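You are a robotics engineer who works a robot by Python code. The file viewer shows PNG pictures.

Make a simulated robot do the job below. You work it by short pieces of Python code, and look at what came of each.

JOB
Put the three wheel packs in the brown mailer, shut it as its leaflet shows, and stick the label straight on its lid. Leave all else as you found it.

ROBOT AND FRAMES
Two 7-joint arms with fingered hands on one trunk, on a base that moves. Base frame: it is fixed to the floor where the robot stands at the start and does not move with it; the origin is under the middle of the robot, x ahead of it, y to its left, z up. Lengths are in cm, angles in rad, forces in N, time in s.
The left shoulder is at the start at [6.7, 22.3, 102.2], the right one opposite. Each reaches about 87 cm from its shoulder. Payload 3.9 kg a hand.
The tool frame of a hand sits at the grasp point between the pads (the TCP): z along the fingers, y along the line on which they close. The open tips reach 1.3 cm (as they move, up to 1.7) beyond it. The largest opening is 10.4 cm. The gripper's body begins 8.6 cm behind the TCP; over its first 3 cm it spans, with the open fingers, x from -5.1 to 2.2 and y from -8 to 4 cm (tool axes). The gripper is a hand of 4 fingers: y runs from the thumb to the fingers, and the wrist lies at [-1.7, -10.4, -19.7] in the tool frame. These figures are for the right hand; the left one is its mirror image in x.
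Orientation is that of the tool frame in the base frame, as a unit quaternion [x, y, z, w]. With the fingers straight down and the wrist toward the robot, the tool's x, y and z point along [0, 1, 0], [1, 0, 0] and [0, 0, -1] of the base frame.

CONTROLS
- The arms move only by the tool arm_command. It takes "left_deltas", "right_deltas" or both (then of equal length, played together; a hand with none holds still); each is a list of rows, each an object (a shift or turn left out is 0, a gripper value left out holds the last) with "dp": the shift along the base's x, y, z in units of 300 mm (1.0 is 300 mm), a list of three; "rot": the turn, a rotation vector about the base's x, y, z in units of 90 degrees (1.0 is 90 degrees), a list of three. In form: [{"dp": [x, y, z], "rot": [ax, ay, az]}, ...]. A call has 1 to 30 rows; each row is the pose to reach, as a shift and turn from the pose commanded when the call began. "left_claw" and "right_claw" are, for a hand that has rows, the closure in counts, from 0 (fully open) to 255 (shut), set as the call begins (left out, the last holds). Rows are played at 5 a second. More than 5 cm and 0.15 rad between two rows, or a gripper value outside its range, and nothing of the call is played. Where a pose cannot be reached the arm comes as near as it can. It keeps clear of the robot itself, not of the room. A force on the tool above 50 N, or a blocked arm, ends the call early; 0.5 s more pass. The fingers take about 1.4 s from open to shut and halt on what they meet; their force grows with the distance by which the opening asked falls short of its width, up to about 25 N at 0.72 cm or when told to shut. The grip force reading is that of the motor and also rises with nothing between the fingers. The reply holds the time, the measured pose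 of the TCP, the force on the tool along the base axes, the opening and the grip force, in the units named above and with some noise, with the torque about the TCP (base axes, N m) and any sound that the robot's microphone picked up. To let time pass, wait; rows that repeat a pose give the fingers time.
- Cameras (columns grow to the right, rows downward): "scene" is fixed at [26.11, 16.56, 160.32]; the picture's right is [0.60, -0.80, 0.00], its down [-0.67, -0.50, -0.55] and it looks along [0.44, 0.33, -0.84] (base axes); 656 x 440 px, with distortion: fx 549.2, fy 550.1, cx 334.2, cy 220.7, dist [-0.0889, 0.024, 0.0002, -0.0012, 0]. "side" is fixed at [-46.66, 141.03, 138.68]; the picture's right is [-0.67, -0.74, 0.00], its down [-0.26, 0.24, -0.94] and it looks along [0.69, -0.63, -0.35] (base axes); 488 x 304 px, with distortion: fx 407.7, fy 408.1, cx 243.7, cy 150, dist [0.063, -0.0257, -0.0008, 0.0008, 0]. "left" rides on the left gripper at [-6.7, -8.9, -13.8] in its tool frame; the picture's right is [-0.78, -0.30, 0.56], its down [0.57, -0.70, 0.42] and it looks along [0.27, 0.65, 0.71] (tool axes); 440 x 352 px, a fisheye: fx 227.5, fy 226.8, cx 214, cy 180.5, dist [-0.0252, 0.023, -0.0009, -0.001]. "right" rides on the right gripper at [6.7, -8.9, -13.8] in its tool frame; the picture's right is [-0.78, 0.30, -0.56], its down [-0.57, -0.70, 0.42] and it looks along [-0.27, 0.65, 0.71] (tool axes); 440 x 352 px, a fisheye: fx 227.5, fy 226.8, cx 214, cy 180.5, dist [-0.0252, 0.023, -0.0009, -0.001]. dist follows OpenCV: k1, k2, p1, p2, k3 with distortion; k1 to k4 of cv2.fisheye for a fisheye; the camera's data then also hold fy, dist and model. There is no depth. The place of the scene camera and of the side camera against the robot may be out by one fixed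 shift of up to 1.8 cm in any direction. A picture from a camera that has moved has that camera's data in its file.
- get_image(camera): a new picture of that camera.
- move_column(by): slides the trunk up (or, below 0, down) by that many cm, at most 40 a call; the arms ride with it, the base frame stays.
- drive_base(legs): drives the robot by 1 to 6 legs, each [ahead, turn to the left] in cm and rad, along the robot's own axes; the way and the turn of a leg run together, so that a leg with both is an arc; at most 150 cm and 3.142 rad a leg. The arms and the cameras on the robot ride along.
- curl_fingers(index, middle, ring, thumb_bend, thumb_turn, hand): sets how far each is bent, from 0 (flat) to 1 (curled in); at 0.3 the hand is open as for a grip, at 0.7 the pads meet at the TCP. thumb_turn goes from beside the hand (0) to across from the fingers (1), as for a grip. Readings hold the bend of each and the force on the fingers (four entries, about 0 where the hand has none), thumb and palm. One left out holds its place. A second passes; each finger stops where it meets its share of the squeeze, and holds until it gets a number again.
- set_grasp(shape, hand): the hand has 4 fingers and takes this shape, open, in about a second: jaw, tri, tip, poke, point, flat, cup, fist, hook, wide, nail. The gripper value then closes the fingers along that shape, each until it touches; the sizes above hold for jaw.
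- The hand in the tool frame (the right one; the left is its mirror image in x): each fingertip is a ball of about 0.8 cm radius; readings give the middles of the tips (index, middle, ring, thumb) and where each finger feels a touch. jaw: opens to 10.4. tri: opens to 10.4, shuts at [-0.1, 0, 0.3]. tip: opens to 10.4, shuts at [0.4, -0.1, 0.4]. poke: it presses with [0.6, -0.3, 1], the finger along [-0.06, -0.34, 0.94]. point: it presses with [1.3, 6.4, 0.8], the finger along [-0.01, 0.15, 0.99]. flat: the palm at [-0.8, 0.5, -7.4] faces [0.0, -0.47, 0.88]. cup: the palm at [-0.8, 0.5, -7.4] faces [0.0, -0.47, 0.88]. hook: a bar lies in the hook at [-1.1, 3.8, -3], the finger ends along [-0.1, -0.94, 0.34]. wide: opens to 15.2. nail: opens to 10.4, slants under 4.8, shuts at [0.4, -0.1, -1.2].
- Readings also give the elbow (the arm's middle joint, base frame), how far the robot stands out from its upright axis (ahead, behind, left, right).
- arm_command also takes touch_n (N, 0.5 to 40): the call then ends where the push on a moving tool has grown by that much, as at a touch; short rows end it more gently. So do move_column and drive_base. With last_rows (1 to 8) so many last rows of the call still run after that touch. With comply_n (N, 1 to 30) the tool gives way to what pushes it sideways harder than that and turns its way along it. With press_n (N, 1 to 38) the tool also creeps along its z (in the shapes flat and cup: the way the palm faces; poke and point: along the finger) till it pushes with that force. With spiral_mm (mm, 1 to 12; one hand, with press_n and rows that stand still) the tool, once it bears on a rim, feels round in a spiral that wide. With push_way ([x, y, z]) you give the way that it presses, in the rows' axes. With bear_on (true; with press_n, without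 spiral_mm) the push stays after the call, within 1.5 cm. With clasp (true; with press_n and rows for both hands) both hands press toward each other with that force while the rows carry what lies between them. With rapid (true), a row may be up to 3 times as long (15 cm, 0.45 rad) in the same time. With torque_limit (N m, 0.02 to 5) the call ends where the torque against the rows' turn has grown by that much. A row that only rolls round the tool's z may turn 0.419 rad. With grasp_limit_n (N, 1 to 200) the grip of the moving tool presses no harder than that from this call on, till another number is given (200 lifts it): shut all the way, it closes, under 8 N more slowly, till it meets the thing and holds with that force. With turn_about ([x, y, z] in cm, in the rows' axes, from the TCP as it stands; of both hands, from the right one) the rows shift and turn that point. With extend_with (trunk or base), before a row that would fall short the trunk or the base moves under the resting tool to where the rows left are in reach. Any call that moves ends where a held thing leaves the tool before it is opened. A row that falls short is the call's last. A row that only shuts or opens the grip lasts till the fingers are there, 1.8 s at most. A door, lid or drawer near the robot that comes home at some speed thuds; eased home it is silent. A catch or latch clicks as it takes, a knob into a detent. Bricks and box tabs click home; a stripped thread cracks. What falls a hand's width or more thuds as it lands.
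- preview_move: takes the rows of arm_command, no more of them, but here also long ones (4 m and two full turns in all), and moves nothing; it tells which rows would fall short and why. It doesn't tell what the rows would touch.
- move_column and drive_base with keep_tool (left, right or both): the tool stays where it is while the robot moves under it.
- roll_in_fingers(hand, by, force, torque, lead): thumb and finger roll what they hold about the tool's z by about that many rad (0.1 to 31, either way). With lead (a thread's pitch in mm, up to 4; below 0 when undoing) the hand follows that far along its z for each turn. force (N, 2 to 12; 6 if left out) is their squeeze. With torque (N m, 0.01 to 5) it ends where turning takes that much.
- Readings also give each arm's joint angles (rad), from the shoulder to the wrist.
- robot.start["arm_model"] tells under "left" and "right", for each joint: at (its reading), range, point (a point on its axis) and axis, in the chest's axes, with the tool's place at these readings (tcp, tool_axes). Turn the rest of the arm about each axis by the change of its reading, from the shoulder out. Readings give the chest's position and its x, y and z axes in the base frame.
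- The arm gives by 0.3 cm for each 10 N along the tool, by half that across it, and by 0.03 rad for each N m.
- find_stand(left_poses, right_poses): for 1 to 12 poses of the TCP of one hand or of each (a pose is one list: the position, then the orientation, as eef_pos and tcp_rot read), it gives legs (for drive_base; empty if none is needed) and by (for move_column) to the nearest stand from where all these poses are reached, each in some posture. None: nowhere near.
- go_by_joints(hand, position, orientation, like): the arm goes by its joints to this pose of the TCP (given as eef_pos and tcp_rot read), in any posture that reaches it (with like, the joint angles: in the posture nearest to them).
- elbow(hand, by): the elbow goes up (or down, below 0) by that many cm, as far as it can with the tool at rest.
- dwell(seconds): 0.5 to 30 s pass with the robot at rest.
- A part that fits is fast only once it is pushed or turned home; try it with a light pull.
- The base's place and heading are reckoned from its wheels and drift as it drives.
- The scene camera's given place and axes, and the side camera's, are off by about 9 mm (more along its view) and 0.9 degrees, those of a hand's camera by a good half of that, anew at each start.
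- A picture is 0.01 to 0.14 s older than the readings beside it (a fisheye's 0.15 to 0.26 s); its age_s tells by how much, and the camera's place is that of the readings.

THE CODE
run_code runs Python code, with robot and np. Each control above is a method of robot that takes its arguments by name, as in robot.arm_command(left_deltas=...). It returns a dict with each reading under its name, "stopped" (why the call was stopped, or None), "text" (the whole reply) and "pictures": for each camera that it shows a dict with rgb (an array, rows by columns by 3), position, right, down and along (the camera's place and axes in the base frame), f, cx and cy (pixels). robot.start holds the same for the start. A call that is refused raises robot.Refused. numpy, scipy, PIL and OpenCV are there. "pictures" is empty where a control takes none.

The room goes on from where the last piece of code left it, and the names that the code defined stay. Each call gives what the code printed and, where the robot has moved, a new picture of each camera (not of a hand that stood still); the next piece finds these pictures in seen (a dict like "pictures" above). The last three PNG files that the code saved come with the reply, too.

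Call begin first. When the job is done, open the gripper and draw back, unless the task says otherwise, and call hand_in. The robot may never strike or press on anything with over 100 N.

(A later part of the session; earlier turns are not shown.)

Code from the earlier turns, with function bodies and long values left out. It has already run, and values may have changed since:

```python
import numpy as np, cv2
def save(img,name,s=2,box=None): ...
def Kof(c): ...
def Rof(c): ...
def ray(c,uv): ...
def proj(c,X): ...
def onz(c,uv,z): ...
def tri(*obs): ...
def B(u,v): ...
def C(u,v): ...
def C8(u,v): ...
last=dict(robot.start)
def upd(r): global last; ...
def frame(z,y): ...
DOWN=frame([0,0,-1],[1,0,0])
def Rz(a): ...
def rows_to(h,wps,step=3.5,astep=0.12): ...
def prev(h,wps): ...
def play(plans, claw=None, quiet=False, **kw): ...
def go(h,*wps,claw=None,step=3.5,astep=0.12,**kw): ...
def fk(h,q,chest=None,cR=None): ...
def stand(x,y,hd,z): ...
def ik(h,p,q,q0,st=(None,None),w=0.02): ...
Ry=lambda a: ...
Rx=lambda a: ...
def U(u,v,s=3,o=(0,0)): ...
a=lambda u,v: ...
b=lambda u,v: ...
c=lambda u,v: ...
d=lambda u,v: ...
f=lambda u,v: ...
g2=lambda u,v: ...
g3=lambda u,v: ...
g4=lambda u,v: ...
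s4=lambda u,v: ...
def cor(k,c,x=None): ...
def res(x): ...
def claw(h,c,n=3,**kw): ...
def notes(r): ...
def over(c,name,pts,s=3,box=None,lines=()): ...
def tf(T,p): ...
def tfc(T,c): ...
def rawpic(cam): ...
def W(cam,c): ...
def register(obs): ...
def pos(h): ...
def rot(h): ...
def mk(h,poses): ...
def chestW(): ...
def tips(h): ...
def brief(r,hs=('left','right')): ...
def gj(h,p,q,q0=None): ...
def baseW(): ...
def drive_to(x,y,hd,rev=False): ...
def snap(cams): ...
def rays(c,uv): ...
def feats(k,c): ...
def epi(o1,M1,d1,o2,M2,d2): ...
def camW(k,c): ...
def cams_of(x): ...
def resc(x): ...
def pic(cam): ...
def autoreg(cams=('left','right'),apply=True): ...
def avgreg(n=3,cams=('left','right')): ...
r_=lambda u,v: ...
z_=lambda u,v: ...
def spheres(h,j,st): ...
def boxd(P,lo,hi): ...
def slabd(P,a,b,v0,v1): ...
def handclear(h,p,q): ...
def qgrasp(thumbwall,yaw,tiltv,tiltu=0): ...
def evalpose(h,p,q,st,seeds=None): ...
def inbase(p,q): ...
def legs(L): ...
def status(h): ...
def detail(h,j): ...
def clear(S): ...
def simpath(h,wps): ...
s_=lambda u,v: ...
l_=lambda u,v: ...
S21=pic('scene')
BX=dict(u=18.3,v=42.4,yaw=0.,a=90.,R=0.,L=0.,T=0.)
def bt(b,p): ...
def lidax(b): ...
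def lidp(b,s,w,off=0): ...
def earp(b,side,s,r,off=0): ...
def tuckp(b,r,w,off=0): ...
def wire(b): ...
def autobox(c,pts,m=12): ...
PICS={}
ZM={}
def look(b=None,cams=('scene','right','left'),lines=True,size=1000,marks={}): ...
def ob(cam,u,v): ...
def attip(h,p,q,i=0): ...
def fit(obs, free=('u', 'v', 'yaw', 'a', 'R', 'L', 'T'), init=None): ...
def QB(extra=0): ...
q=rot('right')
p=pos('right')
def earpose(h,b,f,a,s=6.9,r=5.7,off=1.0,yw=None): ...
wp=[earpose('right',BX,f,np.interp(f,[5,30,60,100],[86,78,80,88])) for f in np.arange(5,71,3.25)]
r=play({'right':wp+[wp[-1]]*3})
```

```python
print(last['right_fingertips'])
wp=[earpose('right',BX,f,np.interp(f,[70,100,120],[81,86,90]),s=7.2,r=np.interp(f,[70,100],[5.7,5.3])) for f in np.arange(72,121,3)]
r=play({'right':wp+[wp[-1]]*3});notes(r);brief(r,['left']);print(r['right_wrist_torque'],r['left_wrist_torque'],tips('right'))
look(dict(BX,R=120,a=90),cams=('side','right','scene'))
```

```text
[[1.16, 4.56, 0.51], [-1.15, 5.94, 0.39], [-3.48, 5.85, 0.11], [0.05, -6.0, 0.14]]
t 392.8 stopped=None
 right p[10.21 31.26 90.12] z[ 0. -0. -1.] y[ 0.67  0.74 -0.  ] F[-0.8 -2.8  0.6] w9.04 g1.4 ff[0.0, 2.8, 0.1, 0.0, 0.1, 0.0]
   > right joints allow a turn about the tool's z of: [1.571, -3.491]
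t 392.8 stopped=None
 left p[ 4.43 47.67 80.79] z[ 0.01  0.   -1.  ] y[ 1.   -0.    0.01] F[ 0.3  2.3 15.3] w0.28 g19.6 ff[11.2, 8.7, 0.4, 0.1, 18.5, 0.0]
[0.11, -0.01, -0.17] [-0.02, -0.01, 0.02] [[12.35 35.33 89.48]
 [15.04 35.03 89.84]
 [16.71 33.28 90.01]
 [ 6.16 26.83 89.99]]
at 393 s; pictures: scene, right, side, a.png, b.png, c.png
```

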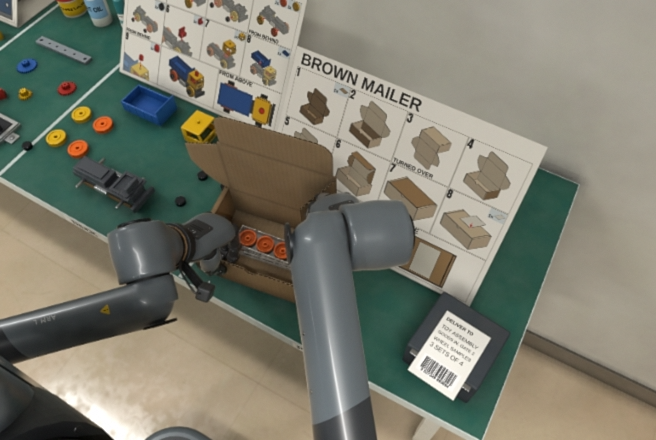

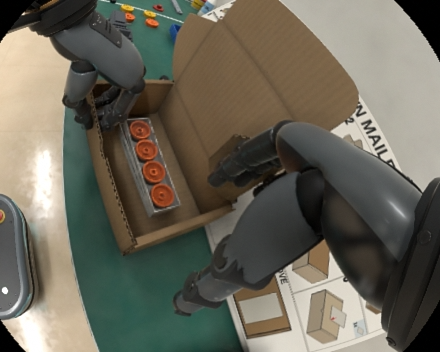

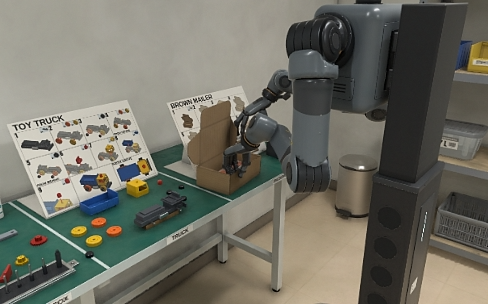

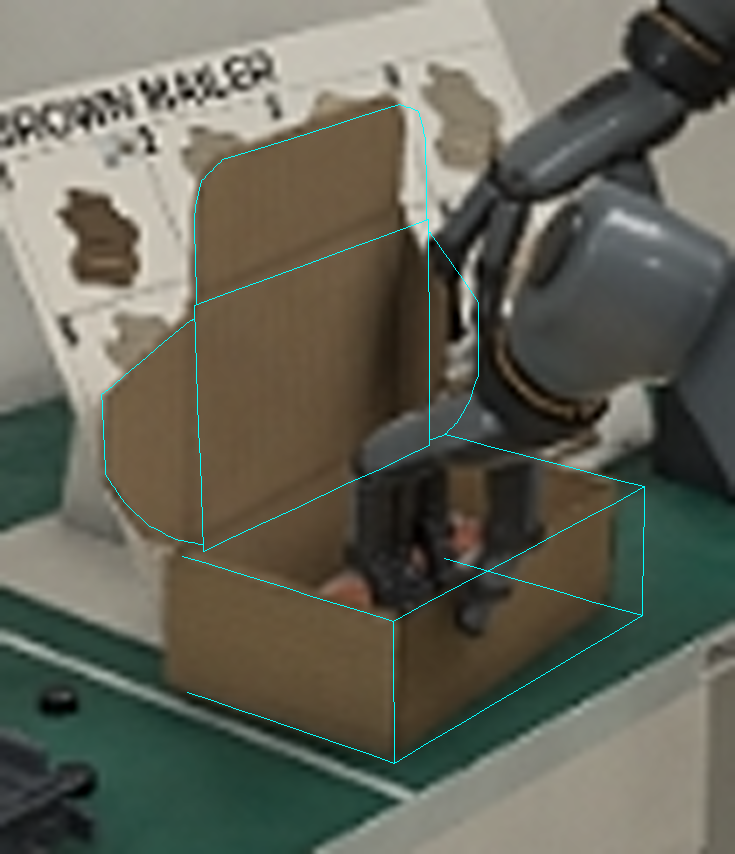

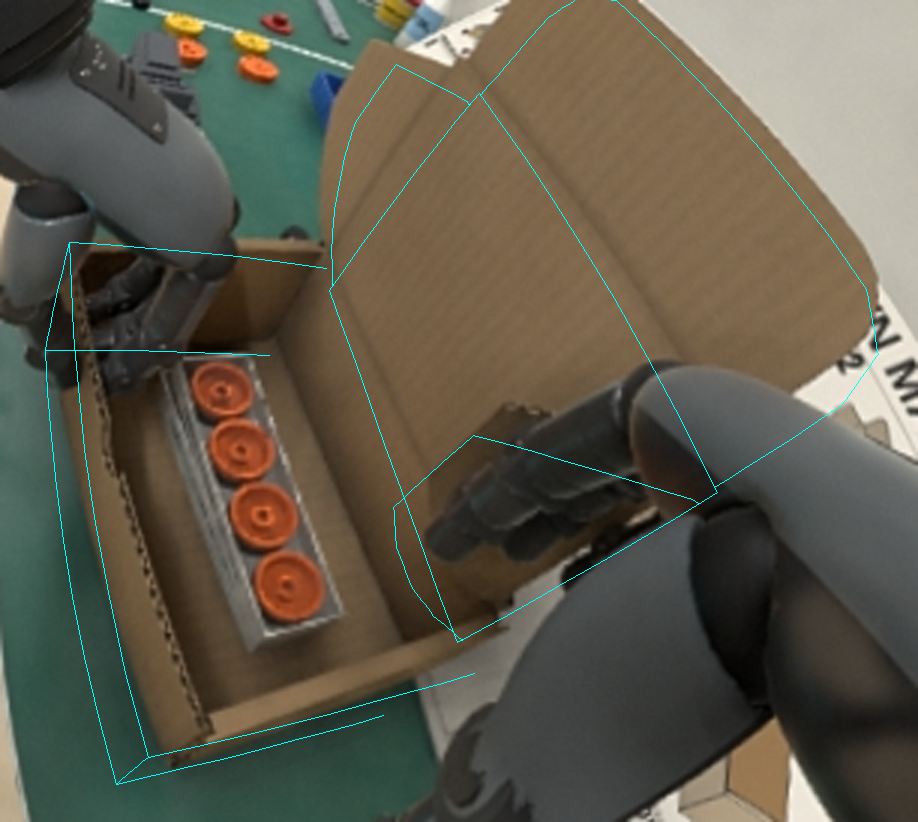

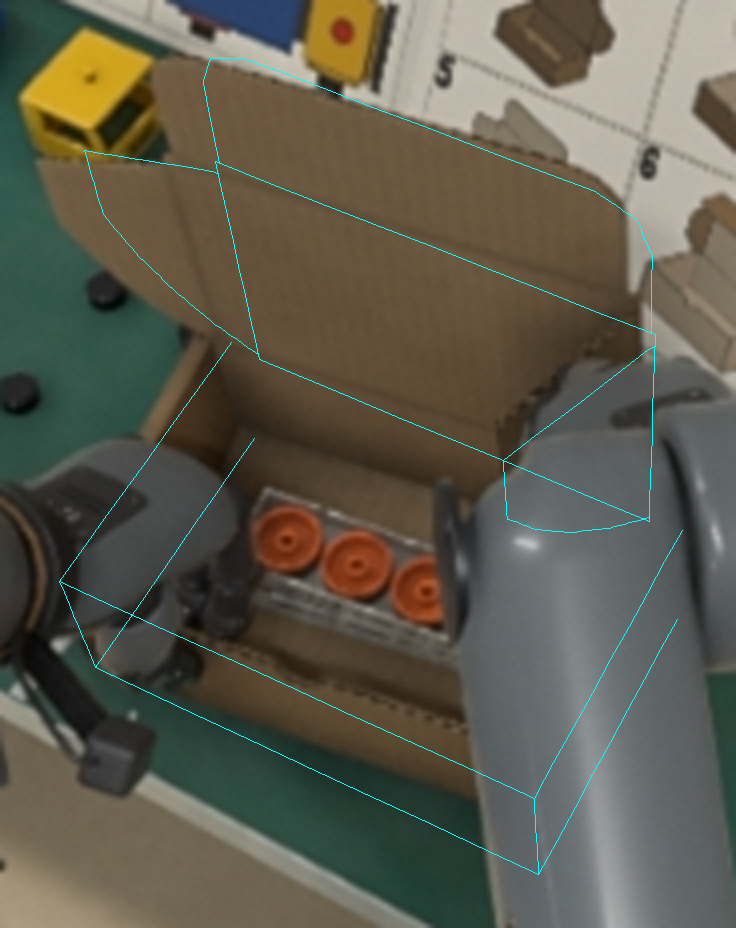

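```python
fit({'right':dict(FRt=(207,741),R1=(512,405),L1=(374,41),TL=(462,60),BLt=(321,243)),'scene':dict(L1=(37,161),L2=(58,222),R1=(499,425))},free=('u','v','yaw','a','R'),init=dict(R=125,a=90))
Bload=dict(BX)
q=rot('right');p=pos('right')
r=go('right',(p+[-1.5,-2,0.2],q),(p+[-2.5,-6,0.5],q),step=.4);notes(r)
r=go('right',([5,19,96],Rz(25)*DOWN),step=2);brief(r,['left'])
look(lines=False)
def leafshift(S):
    a=cv2.cvtColor(S21['rgb'],cv2.COLOR_RGB2GRAY).astype(np.float32);b=cv2.cvtColor(S['rgb'],cv2.COLOR_RGB2GRAY).astype(np.float32)
    for n,(x,y) in dict(title=(320,68),p4=(484,172)).items():
        t=a[y-14:y+14,x-18:x+18];m=cv2.matchTemplate(b[y-34:y+34,x-38:x+38],t,cv2.TM_CCOEFF_NORMED);_,v,_,l=cv2.minMaxLoc(m)
        z=100 if n=='title' else 93
        print(n,round(v,2),np.array(l)-20,onz(S,(x+l[0]-20,y+l[1]-20),z)-onz(S,(x,y),z))
leafshift(PICS['scene'])
```

```text
{'u': 17.81, 'v': 44.85, 'yaw': 9.7, 'a': 91.43, 'R': 118.91, 'L': 0.0, 'T': 0.0} px {'rFRt': 0.4, 'rR1': 1.4, 'rL1': 1.8, 'rTL': 3.8, 'rBLt': 5.0, 'sL1': 1.5, 'sL2': 0.4, 'sR1': 2.4}
t 396.9 stopped=None
 right p[ 7.83 25.36 90.54] z[ 0.   -0.01 -1.  ] y[ 0.67  0.75 -0.  ] F[ 0.2 -0.3  0. ] w9.04 g0.0 ff[0.0, 0.0, 0.0, 0.1, 0.0, 0.1]
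   > right joints allow a turn about the tool's z of: [1.92, -3.491]
t 398.4 stopped=None
 right p[ 4.85 18.9  96.07] z[ 0.01  0.   -1.  ] y[0.91 0.42 0.01] F[-0.2  0.1  0.8] w9.04 g0.0 ff[0.0, 0.1, 0.1, 0.0, 0.1, 0.0]
t 398.4 stopped=None
 left p[ 4.42 47.63 80.78] z[ 0.01 -0.   -1.  ] y[ 1.   -0.    0.01] F[-0.8  1.9 14.2] w0.18 g20.2 ff[10.9, 7.5, 1.8, 0.1, 19.1, 0.0]
title 0.95 [ 3 -4] [1.06 0.04 0.  ]
p4 0.99 [ 1 -2] [ 0.46 -0.    0.  ]
at 398 s; pictures: scene, right, side, a.png, b.png, c.png
```

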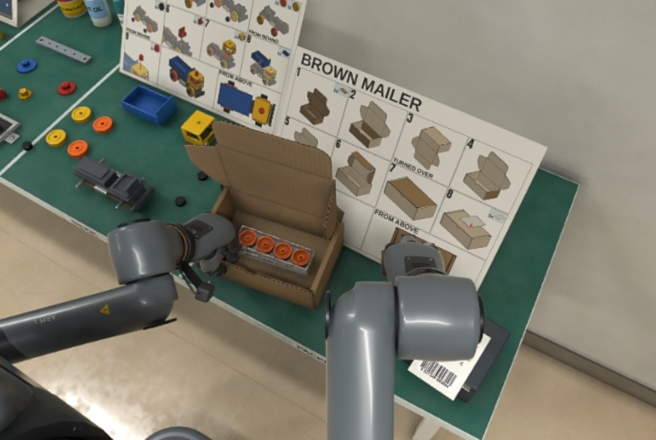

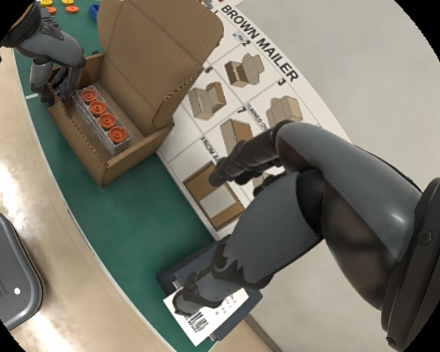

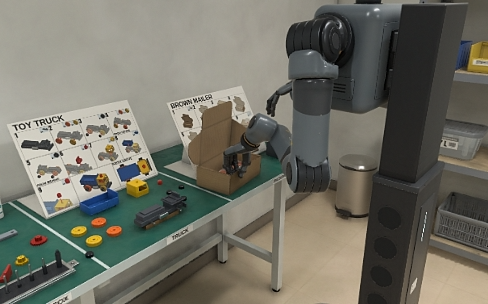

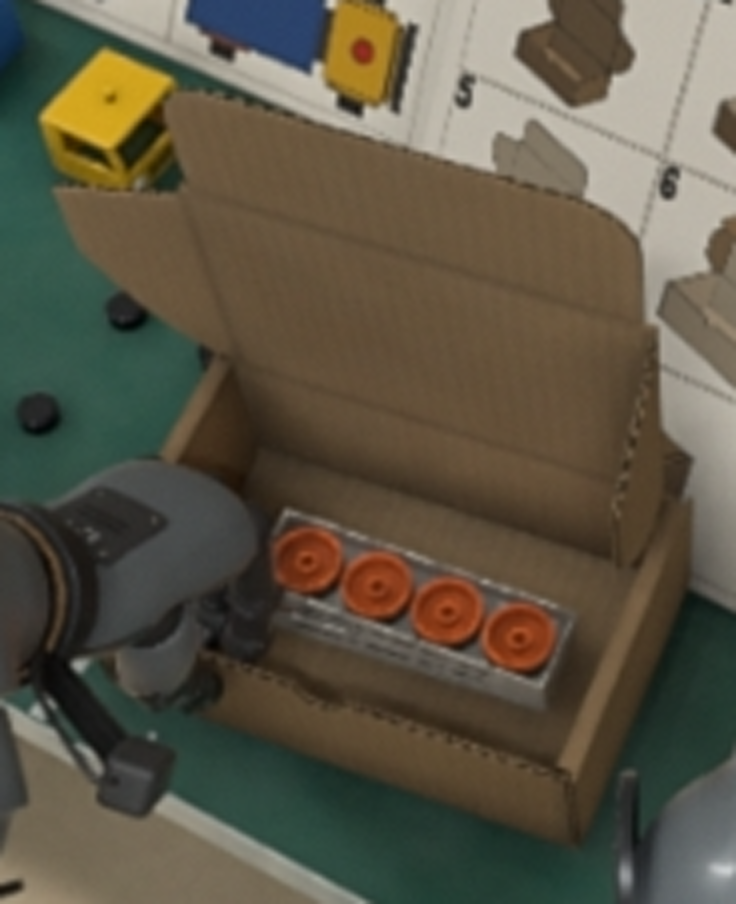

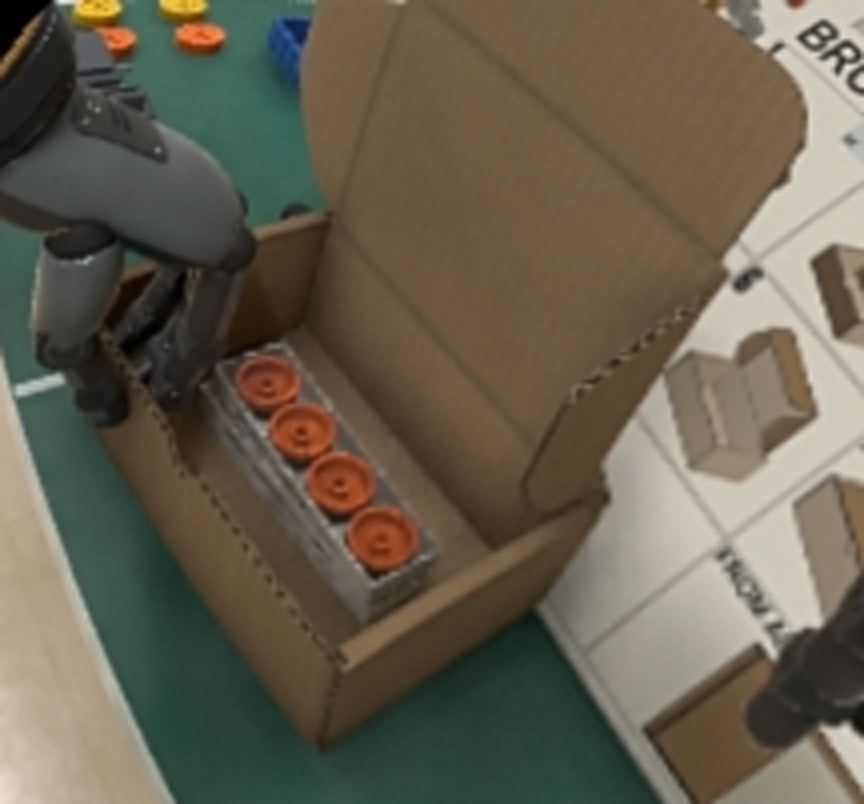

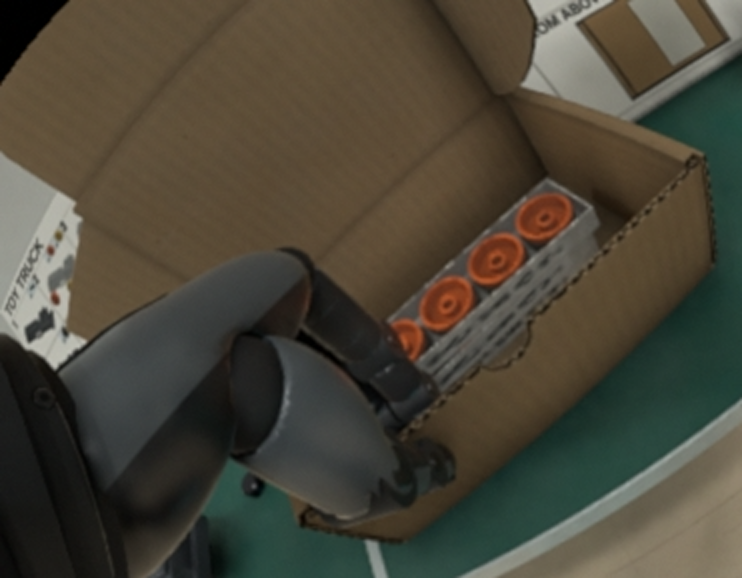

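```python
fit({'scene':dict(FRt=(577,777),FRb=(578,848),R1=(613,505),R2=(622,568),L1=(53,189),L2=(76,247),TR=(655,326)),
 'right':dict(FRt=(345,668),FRb=(322,750),R1=(572,393),R2=(524,484),TR=(727,265)),
 'left':dict(FRt=(706,154),FRb=(714,263),FLb=(402,543))},free=('u','v','yaw','a','R','L'))
```

```text
{'u': 18.07, 'v': 44.64, 'yaw': 8.49, 'a': 87.54, 'R': 80.48, 'L': 4.62, 'T': 0.0} px {'sFRt': 1.3, 'sFRb': 0.7, 'sR1': 2.4, 'sR2': 2.0, 'sL1': 0.8, 'sL2': 1.0, 'sTR': 2.5, 'rFRt': 2.1, 'rFRb': 3.3, 'rR1': 1.1, 'rR2': 1.9, 'rTR': 3.2, 'lFRt': 6.7, 'lFRb': 0.5, 'lFLb': 1.0}
at 398 s; pictures: none, as the robot has not moved
```

```python
r=go('left',([4.2,47.65,81.2],DOWN),step=.15);notes(r)
r=go('left',([3.9,47.3,81.2],Rz(-3)*DOWN),step=.15,astep=.01);notes(r)
r=claw('left',185,n=4);brief(r,['left'])
look(lines=False)
```

```text
t 399.4 stopped=None
 left p[ 3.99 47.61 80.85] z[-0.   -0.01 -1.  ] y[ 1. -0. -0.] F[ 0.8 -0.3  9. ] w0.16 g19.6 ff[10.4, 7.1, 1.6, 0.1, 16.9, 0.1]
   > left joints allow a turn about the tool's z of: [4.712, -0.698]
t 400.9 stopped=None
 left p[ 3.89 47.53 80.89] z[-0.    0.01 -1.  ] y[ 1.   -0.05 -0.  ] F[0.2 1.2 3.1] w0.11 g19.8 ff[10.7, 5.5, 0.8, 0.0, 16.4, 0.0]
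   > left joints allow a turn about the tool's z of: [4.712, -0.698]
t 402.9 stopped=None
 left p[ 3.81 47.41 80.75] z[-0.01  0.   -1.  ] y[ 1.   -0.05 -0.01] F[ 0.1 -0.6 -0.4] w2.74 g0.1 ff[0.0, 0.1, 0.1, 0.0, 0.0, 0.0]
at 403 s; pictures: scene, left, side, a.png, b.png, c.png
```

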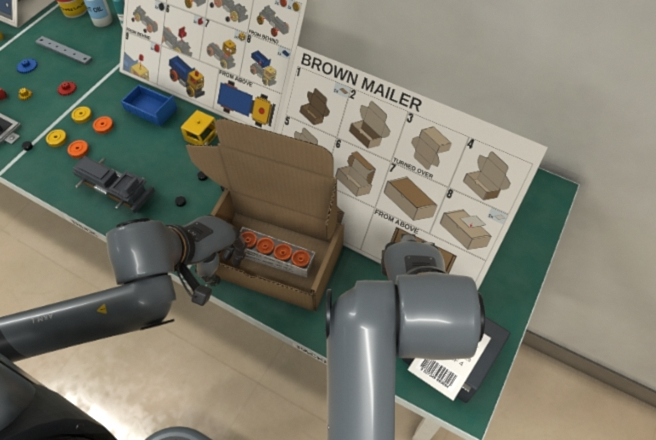

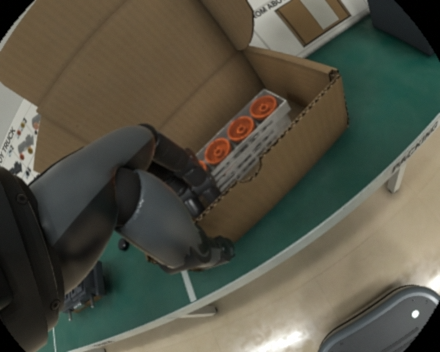

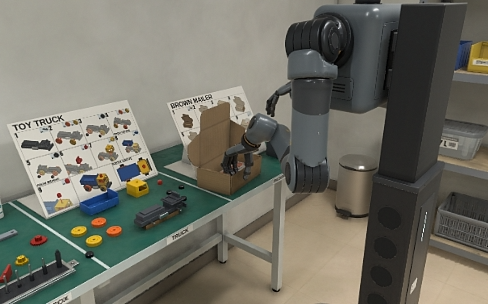

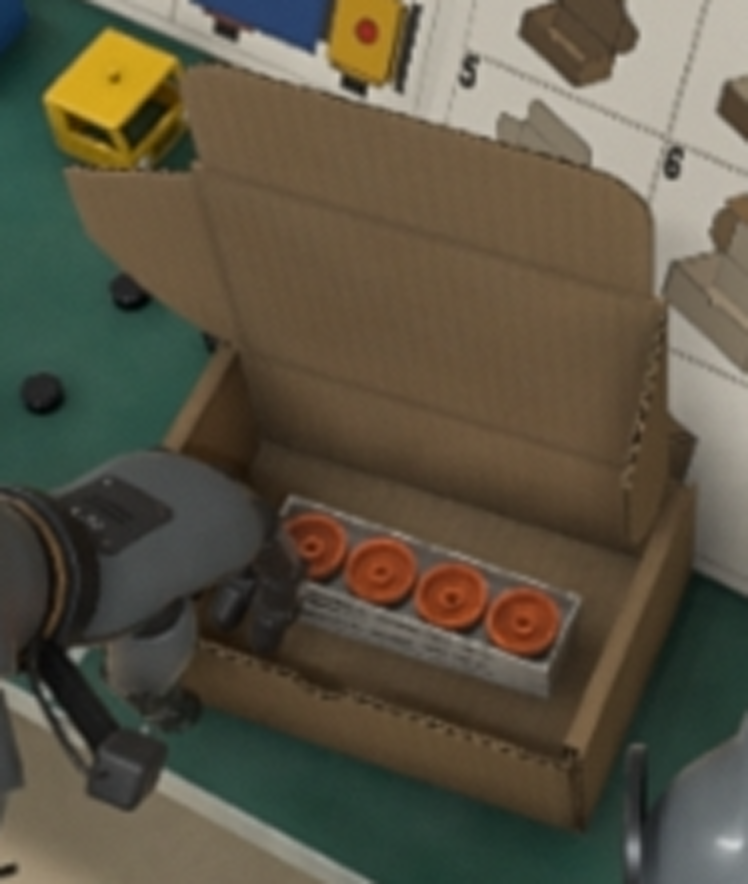

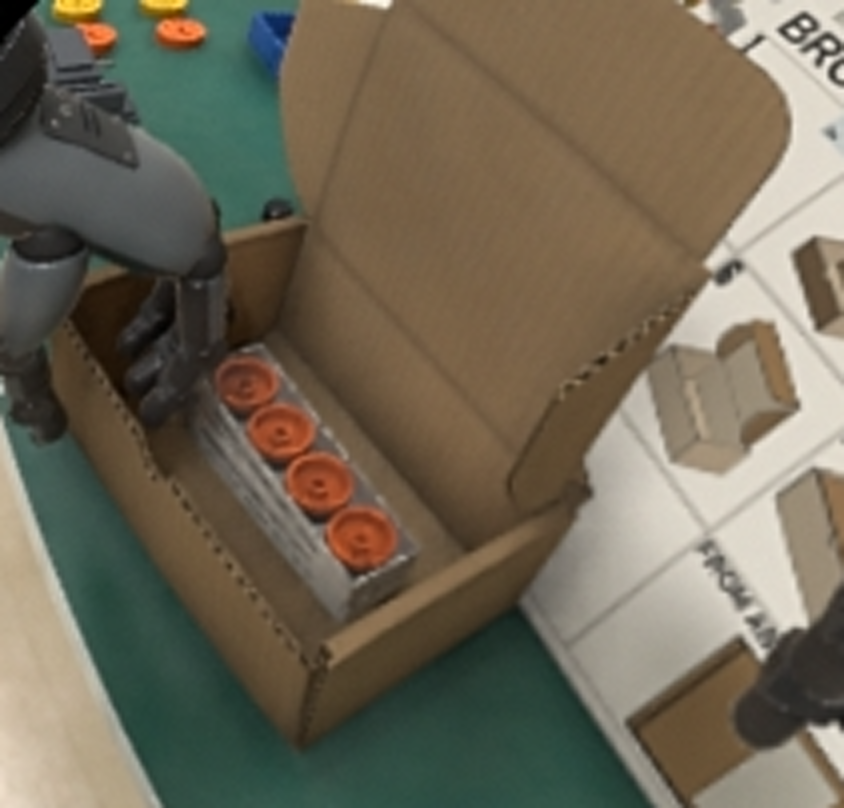

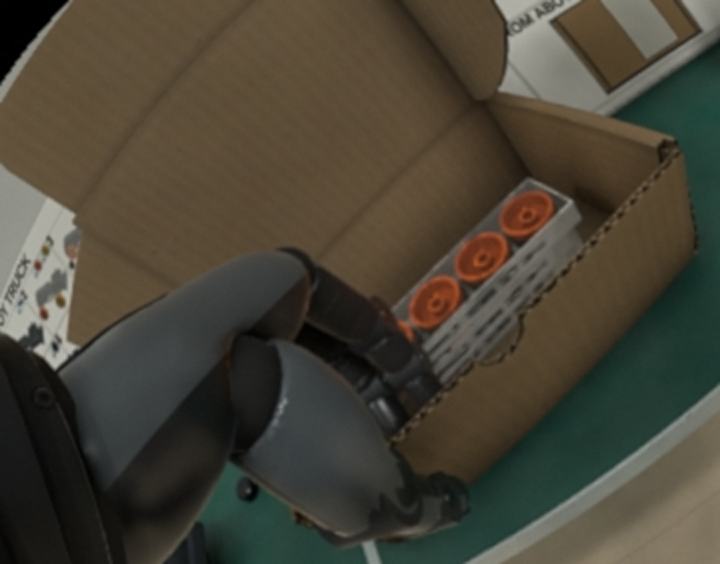

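```python
r=go('left',([4.0,47.4,86],Rz(-3)*DOWN),([4,60,90],Rz(-10)*DOWN),step=1.2);notes(r)
r=go('right',([5,25,88],Rz(25)*DOWN),step=2);notes(r)
look(lines=False,size=1300)
```

```text
t 406.7 stopped=None
 left p[ 4.1  60.06 90.01] z[-0.  0. -1.] y[ 0.99 -0.17 -0.  ] F[0.3 0.2 1.1] w2.74 g0.0 ff[0.0, 0.0, 0.1, 0.0, 0.1, 0.0]
   > left joints allow a turn about the tool's z of: [4.363, -1.396]
t 409.1 stopped=None
 right p[ 4.94 25.11 88.27] z[-0.01 -0.   -1.  ] y[ 0.91  0.42 -0.01] F[-1.2 -0.2  0.6] w9.04 g0.0 ff[0.1, 0.0, 0.2, 0.1, 0.0, 0.1]
   > right joints allow a turn about the tool's z of: [1.222, -4.014]
at 409 s; pictures: scene, right, left, side, a.png, b.png, c.png
```

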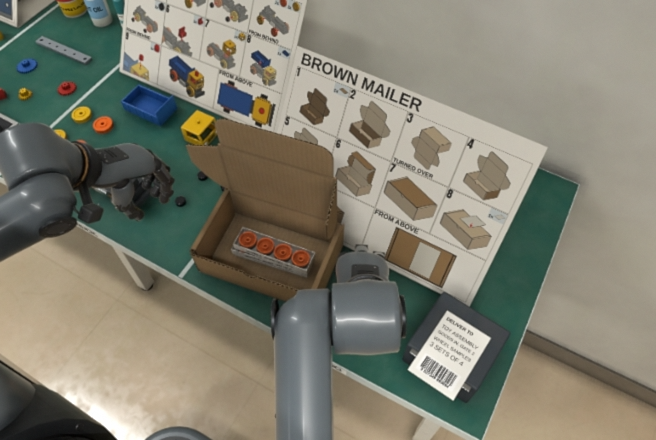

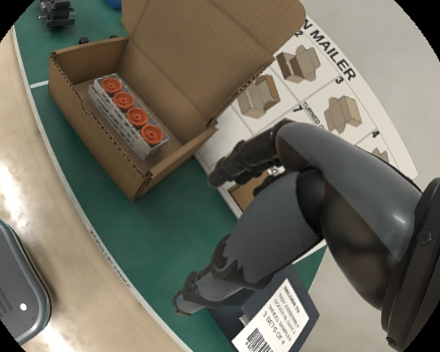

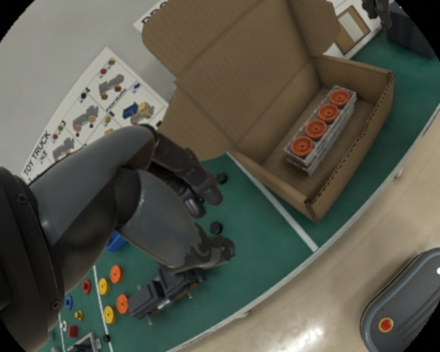

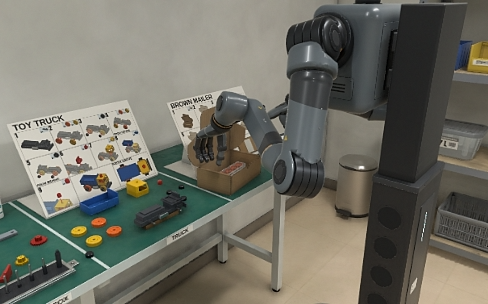

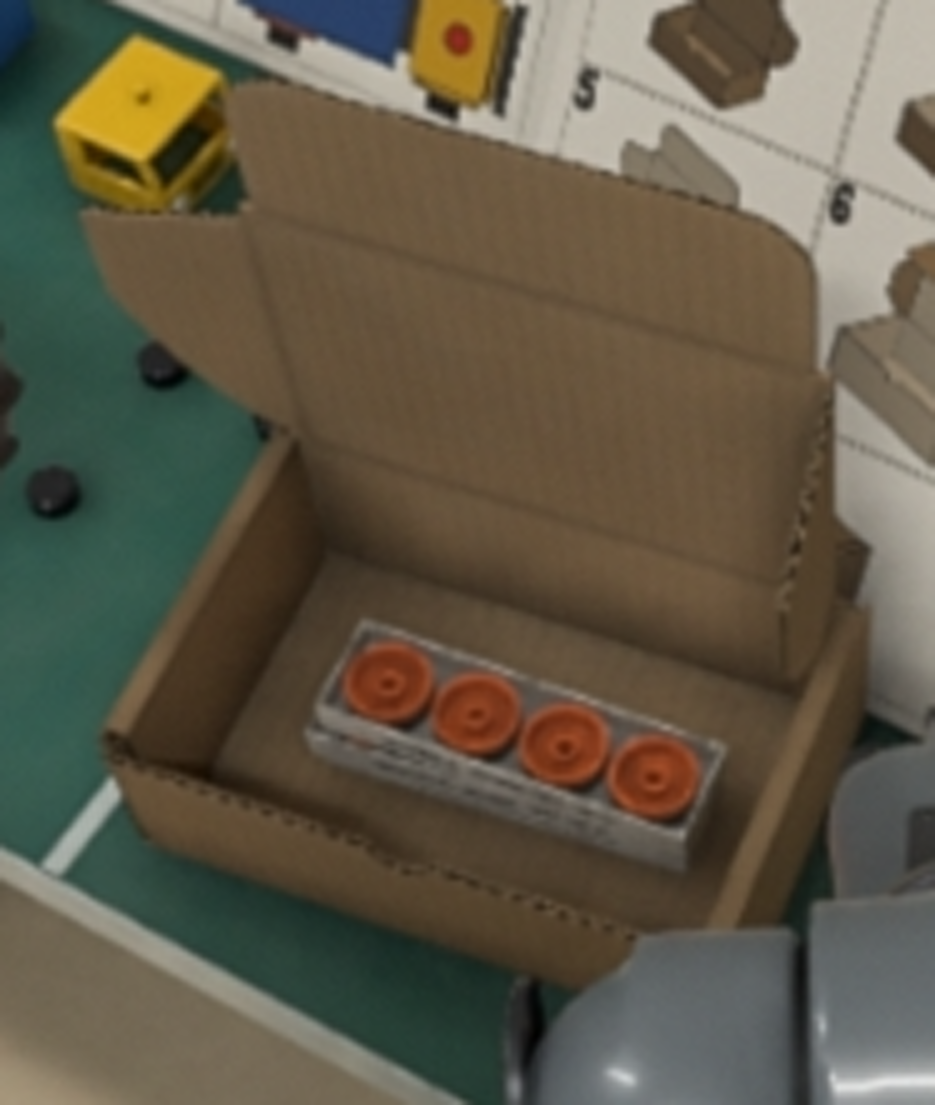

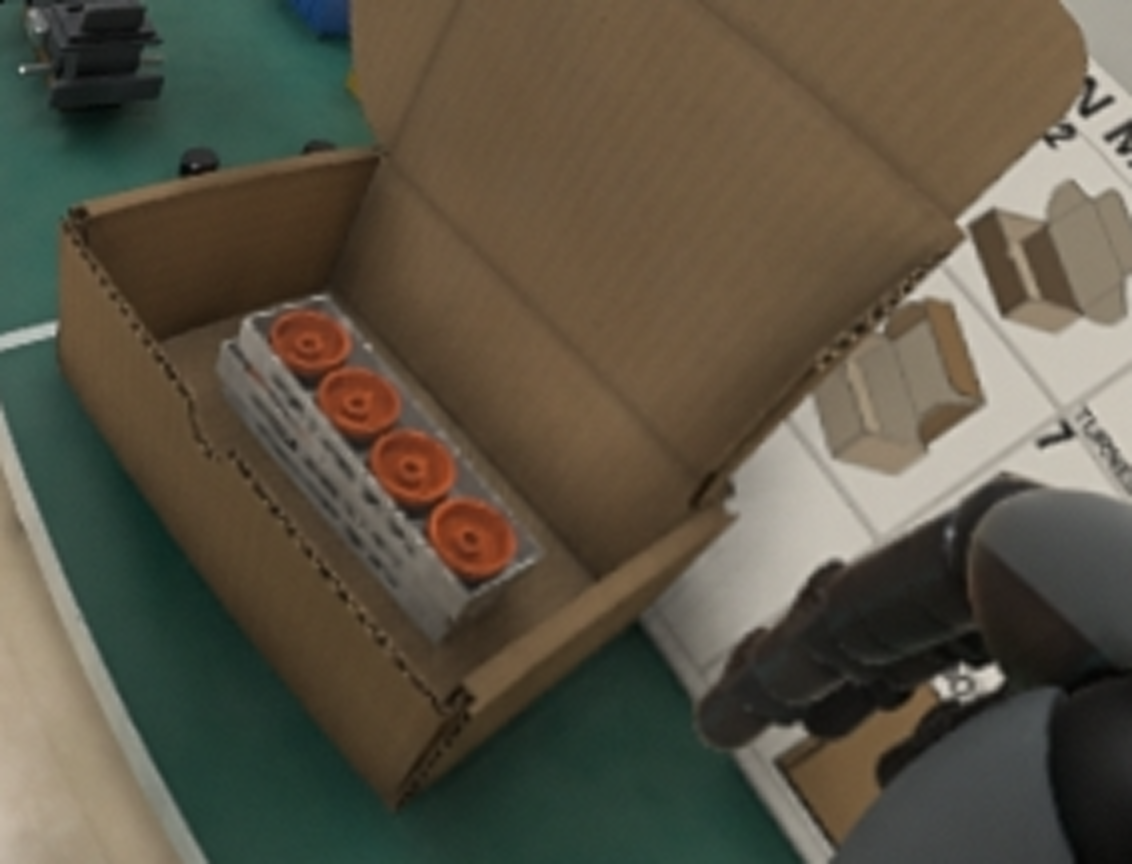

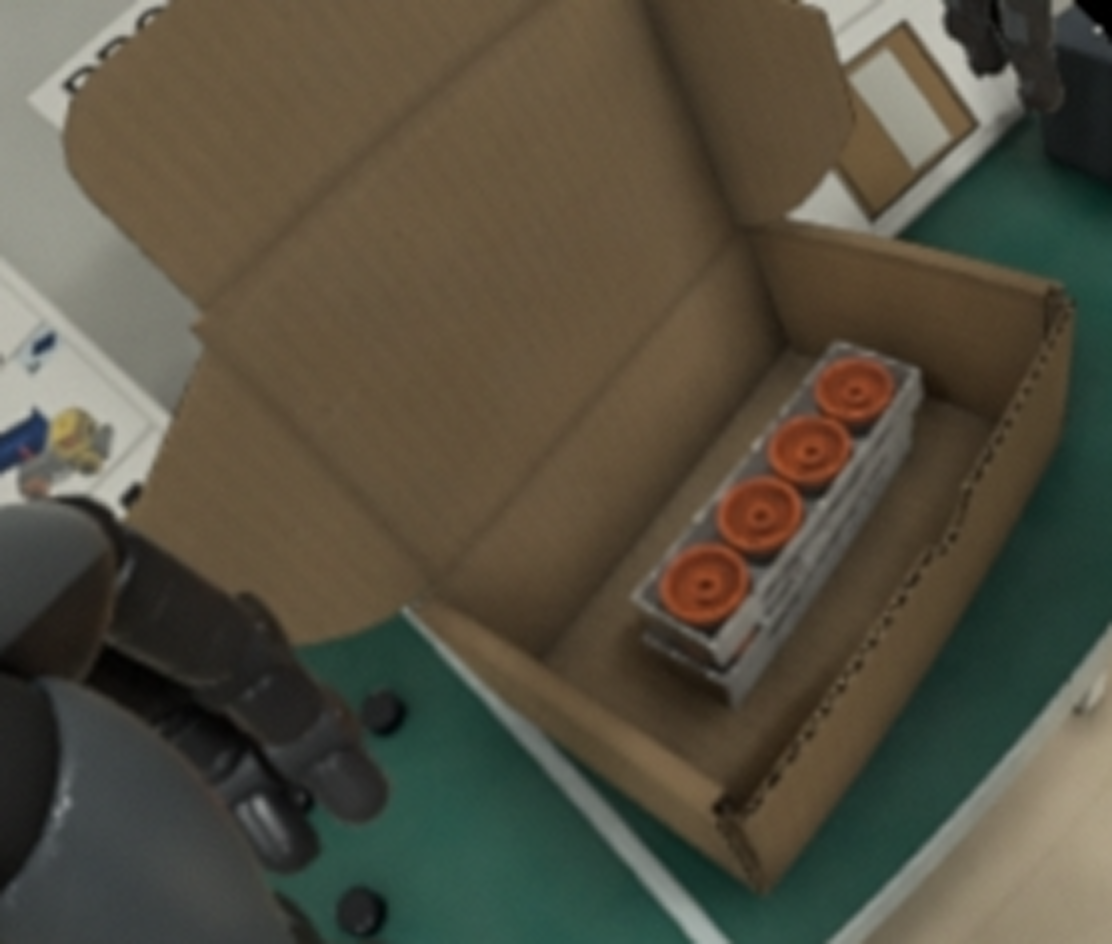

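```python
fit({'scene':dict(FLb=(145,836),R1=(784,612),R2=(786,680),L1=(81,212),L2=(108,286),TR=(829,378),TL=(243,205)),
 'right':dict(FRb=(398,808),FLb=(58,362),TR=(965,235),R1=(815,365)),
 'left':dict(FLb=(765,895),TL=(189,328),R1=(825,14),R2=(855,130))},free=('u','v','yaw','a','R','L'))
print(tri(ob('right',440,715),ob('left',1074,303)),bt(BX,[-13.3,-10.87,82.6]))
def QW(b,h,tilt=22):
    sg=1 if h=='left' else -1
    return Rz(b['yaw'])*Rx(-sg*tilt)*Rz(-sg*90)*DOWN
q=QW(BX,'left');print(q.as_matrix())
pw=bt(BX,[-8.0,10.3,81.0])
prev('left',[(pw+[-2,3,9],q),(pw,q)])
j,e,_=ik('left',pw,q,np.array(last['left_joint angles']),chestW());print(j,e,fk('left',j,*chestW())[2][[3,5]])
```

```text
{'u': 18.09, 'v': 44.69, 'yaw': 8.91, 'a': 86.88, 'R': 80.91, 'L': 2.17, 'T': 0.0} px {'sFLb': 0.6, 'sR1': 0.6, 'sR2': 1.0, 'sL1': 1.3, 'sL2': 1.0, 'sTR': 1.4, 'sTL': 0.6, 'rFRb': 0.5, 'rFLb': 2.1, 'rTR': 3.4, 'rR1': 1.4, 'lFLb': 1.1, 'lTL': 2.5, 'lR1': 1.9, 'lR2': 4.1}
(array([ 5.74, 32.17, 82.34]), [0.03, 0.03]) [ 6.63 31.89 82.6 ]
[[ 0.99  0.14  0.06]
 [ 0.15 -0.92 -0.37]
 [-0.    0.37 -0.93]]
every row is in reach
left fingertips at the last pose, as now bent (base frame): [[51.9, 57.8, 81.4], [53.9, 58.4, 81.4], [55.7, 59.1, 81.8], [51.6, 62.1, 79.8]]
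[ 0.04  0.46 -0.27  1.7   1.42 -1.18 -1.28] 0.02981015856689043 [[-26.43  77.29 101.95]
 [  7.59  70.73  95.32]]
at 409 s; pictures: scene, side
```

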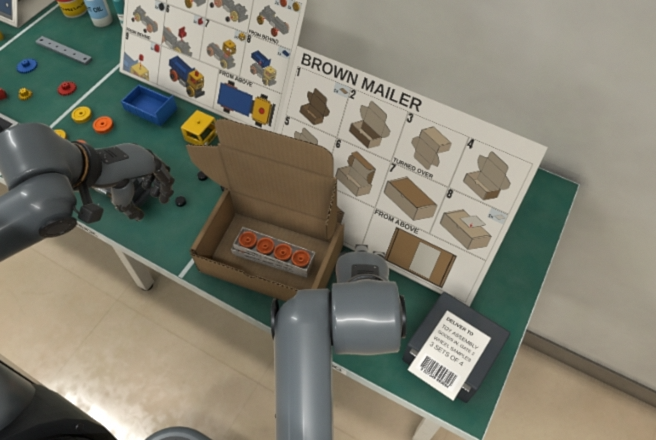

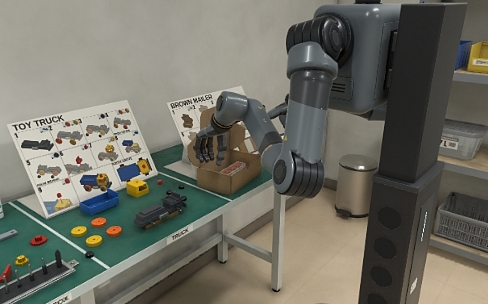

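```python
r=go('right',([4,20,96],Rz(20)*DOWN),step=2.5,quiet=True)
pw=bt(BX,[-8.0,10.35,80.7])
r=go('left',(pw+[-2.5,3,9.5],q),(pw+[0,0,5],q),claw=170,step=2);notes(r)
r=go('left',(pw,q),step=.4,touch_n=2);notes(r);print(tips('left'))
r=claw('left',255,n=5,grasp_limit_n=22);brief(r,['left']);print(r['left_fingertips'])
look(cams=('scene','right','left'))
```

```text
t 413.8 stopped=None
 left p[ 8.22 53.6  85.77] z[ 0.06 -0.37 -0.93] y[ 0.14 -0.92  0.38] F[ 0.2 -0.5 -0.1] w3.28 g0.1 ff[0.1, 0.0, 0.0, 0.0, 0.0, 0.0]
   > left joints allow a turn about the tool's z of: [2.793, -1.92]
t 416.9 stopped=None
 left p[ 8.77 53.77 80.55] z[ 0.06 -0.37 -0.93] y[ 0.14 -0.92  0.38] F[-0.3 -1.2  0. ] w3.28 g0.0 ff[0.0, 0.0, 0.0, 0.0, 0.1, 0.1]
   > left joints allow a turn about the tool's z of: [4.363, -1.745]
[[ 8.23 51.17 81.14]
 [10.25 51.52 81.12]
 [12.26 52.02 81.45]
 [ 8.38 56.02 79.32]]
t 418.9 stopped=None
 left p[ 8.77 53.78 80.55] z[ 0.06 -0.37 -0.93] y[ 0.14 -0.92  0.37] F[-0.8  0.6 -0.7] w0.53 g22.4 ff[11.0, 6.2, 3.1, 0.0, 20.6, 0.0]
[[-0.77, 0.92, 0.41], [1.14, 0.95, 0.43], [2.99, 1.15, -0.03], [-0.02, -1.23, 0.29]]
at 419 s; pictures: scene, right, left, side, a.png, b.png, c.png
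```

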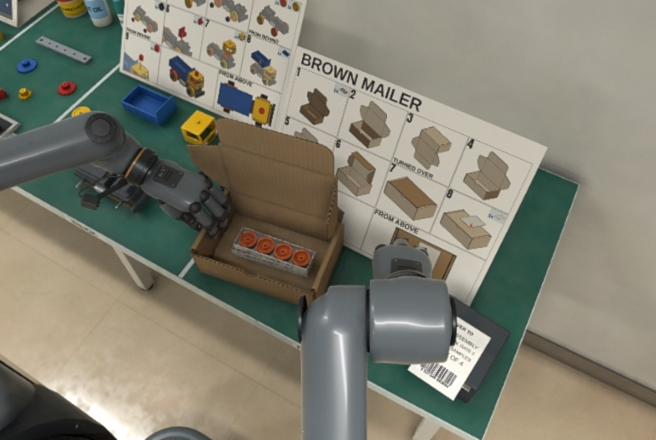

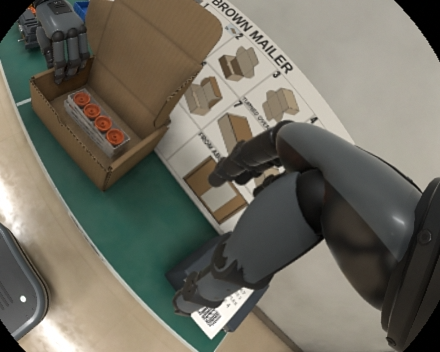

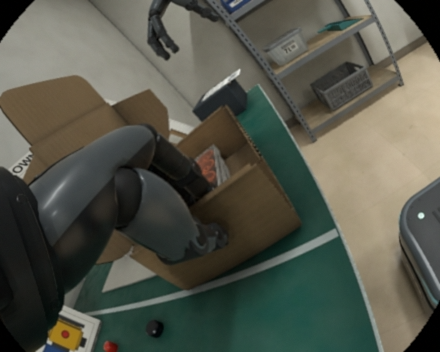

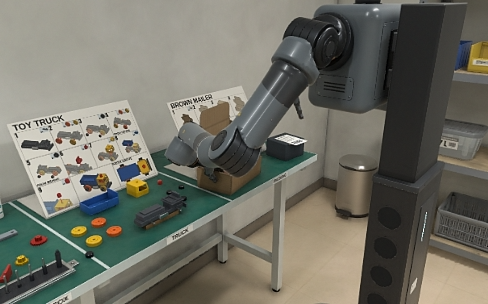

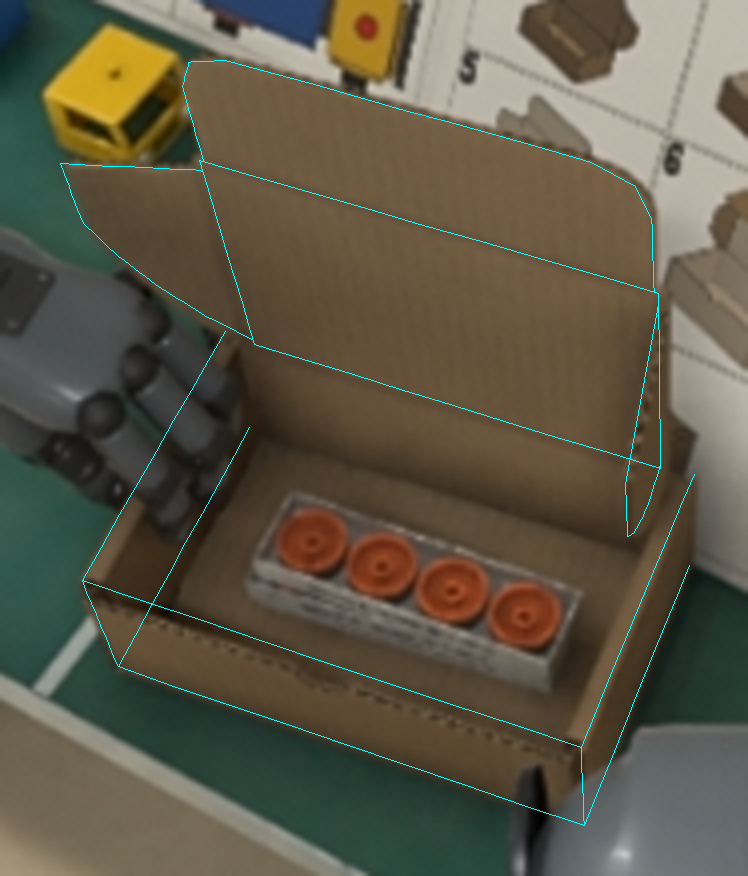

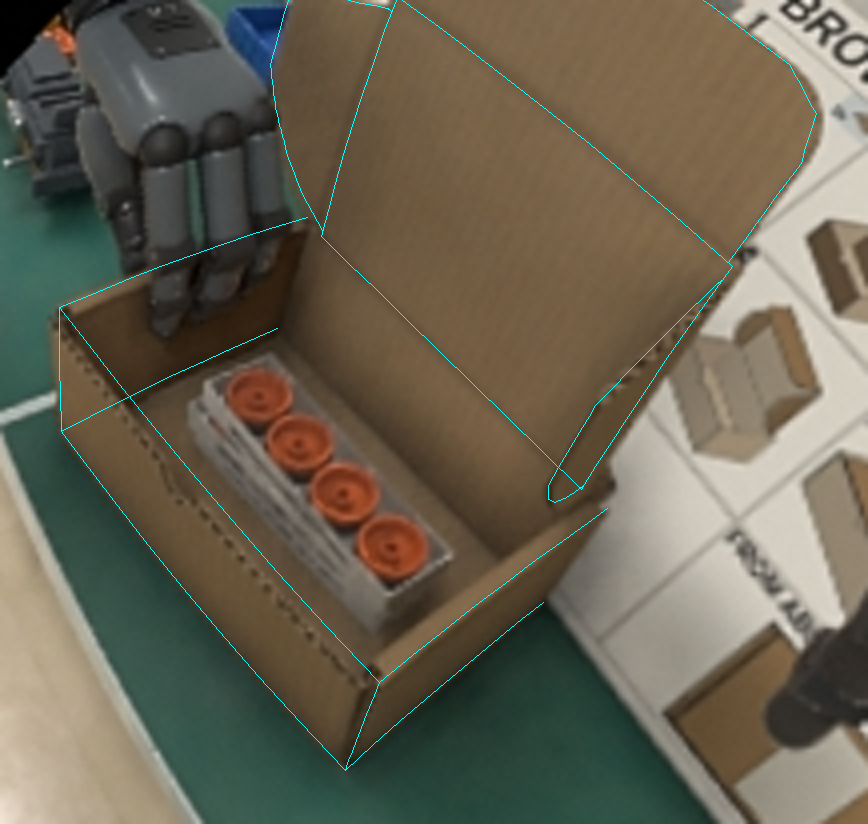

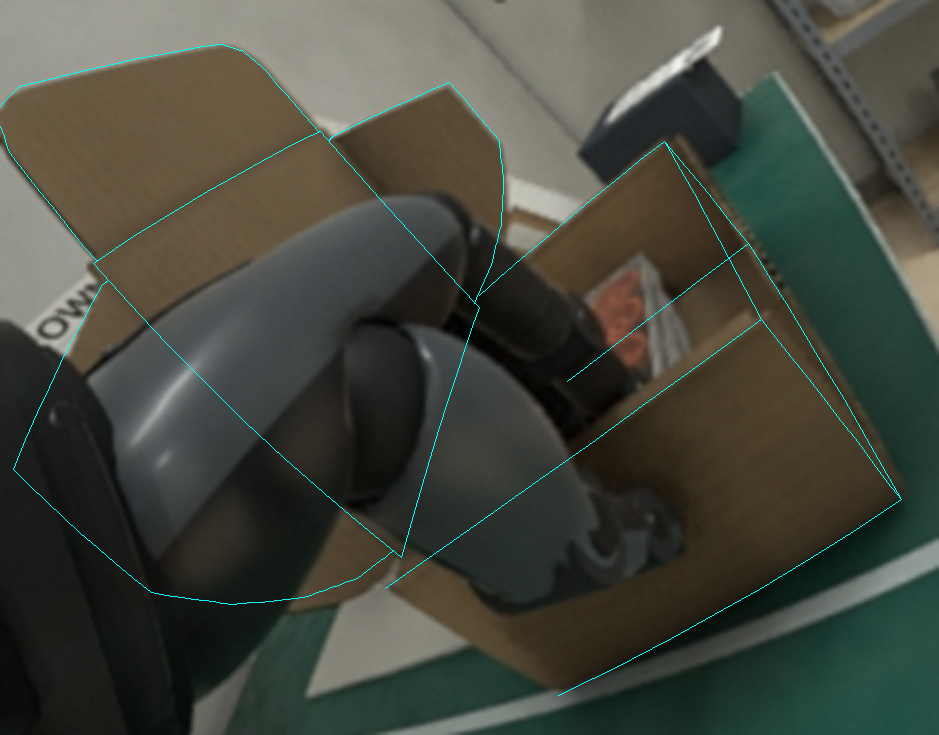

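```python
def carry(h,B2,dz=0.0,**kw):
    p=Rz(-BX['yaw']).apply(pos(h)-[BX['u'],BX['v'],0]);q=Rz(B2['yaw']-BX['yaw'])*rot(h)
    r=go(h,(bt(B2,p)+[0,0,dz],q),step=.25,astep=0.012,**kw);notes(r);BX.update(B2)
carry('left',dict(BX,u=17.1,v=42.4,yaw=0),0.1)
look(cams=('scene','right','left'))
```

```text
t 422.0 stopped=None
 left p[ 9.35 52.77 80.68] z[ 0.   -0.37 -0.93] y[-0.   -0.93  0.37] F[-0.6 -0.1  0.1] w0.49 g21.8 ff[12.6, 6.1, 2.6, 0.1, 21.3, 0.1]
   > left joints allow a turn about the tool's z of: [2.443, -2.094]
at 422 s; pictures: scene, left, side, a.png, b.png, c.png
```

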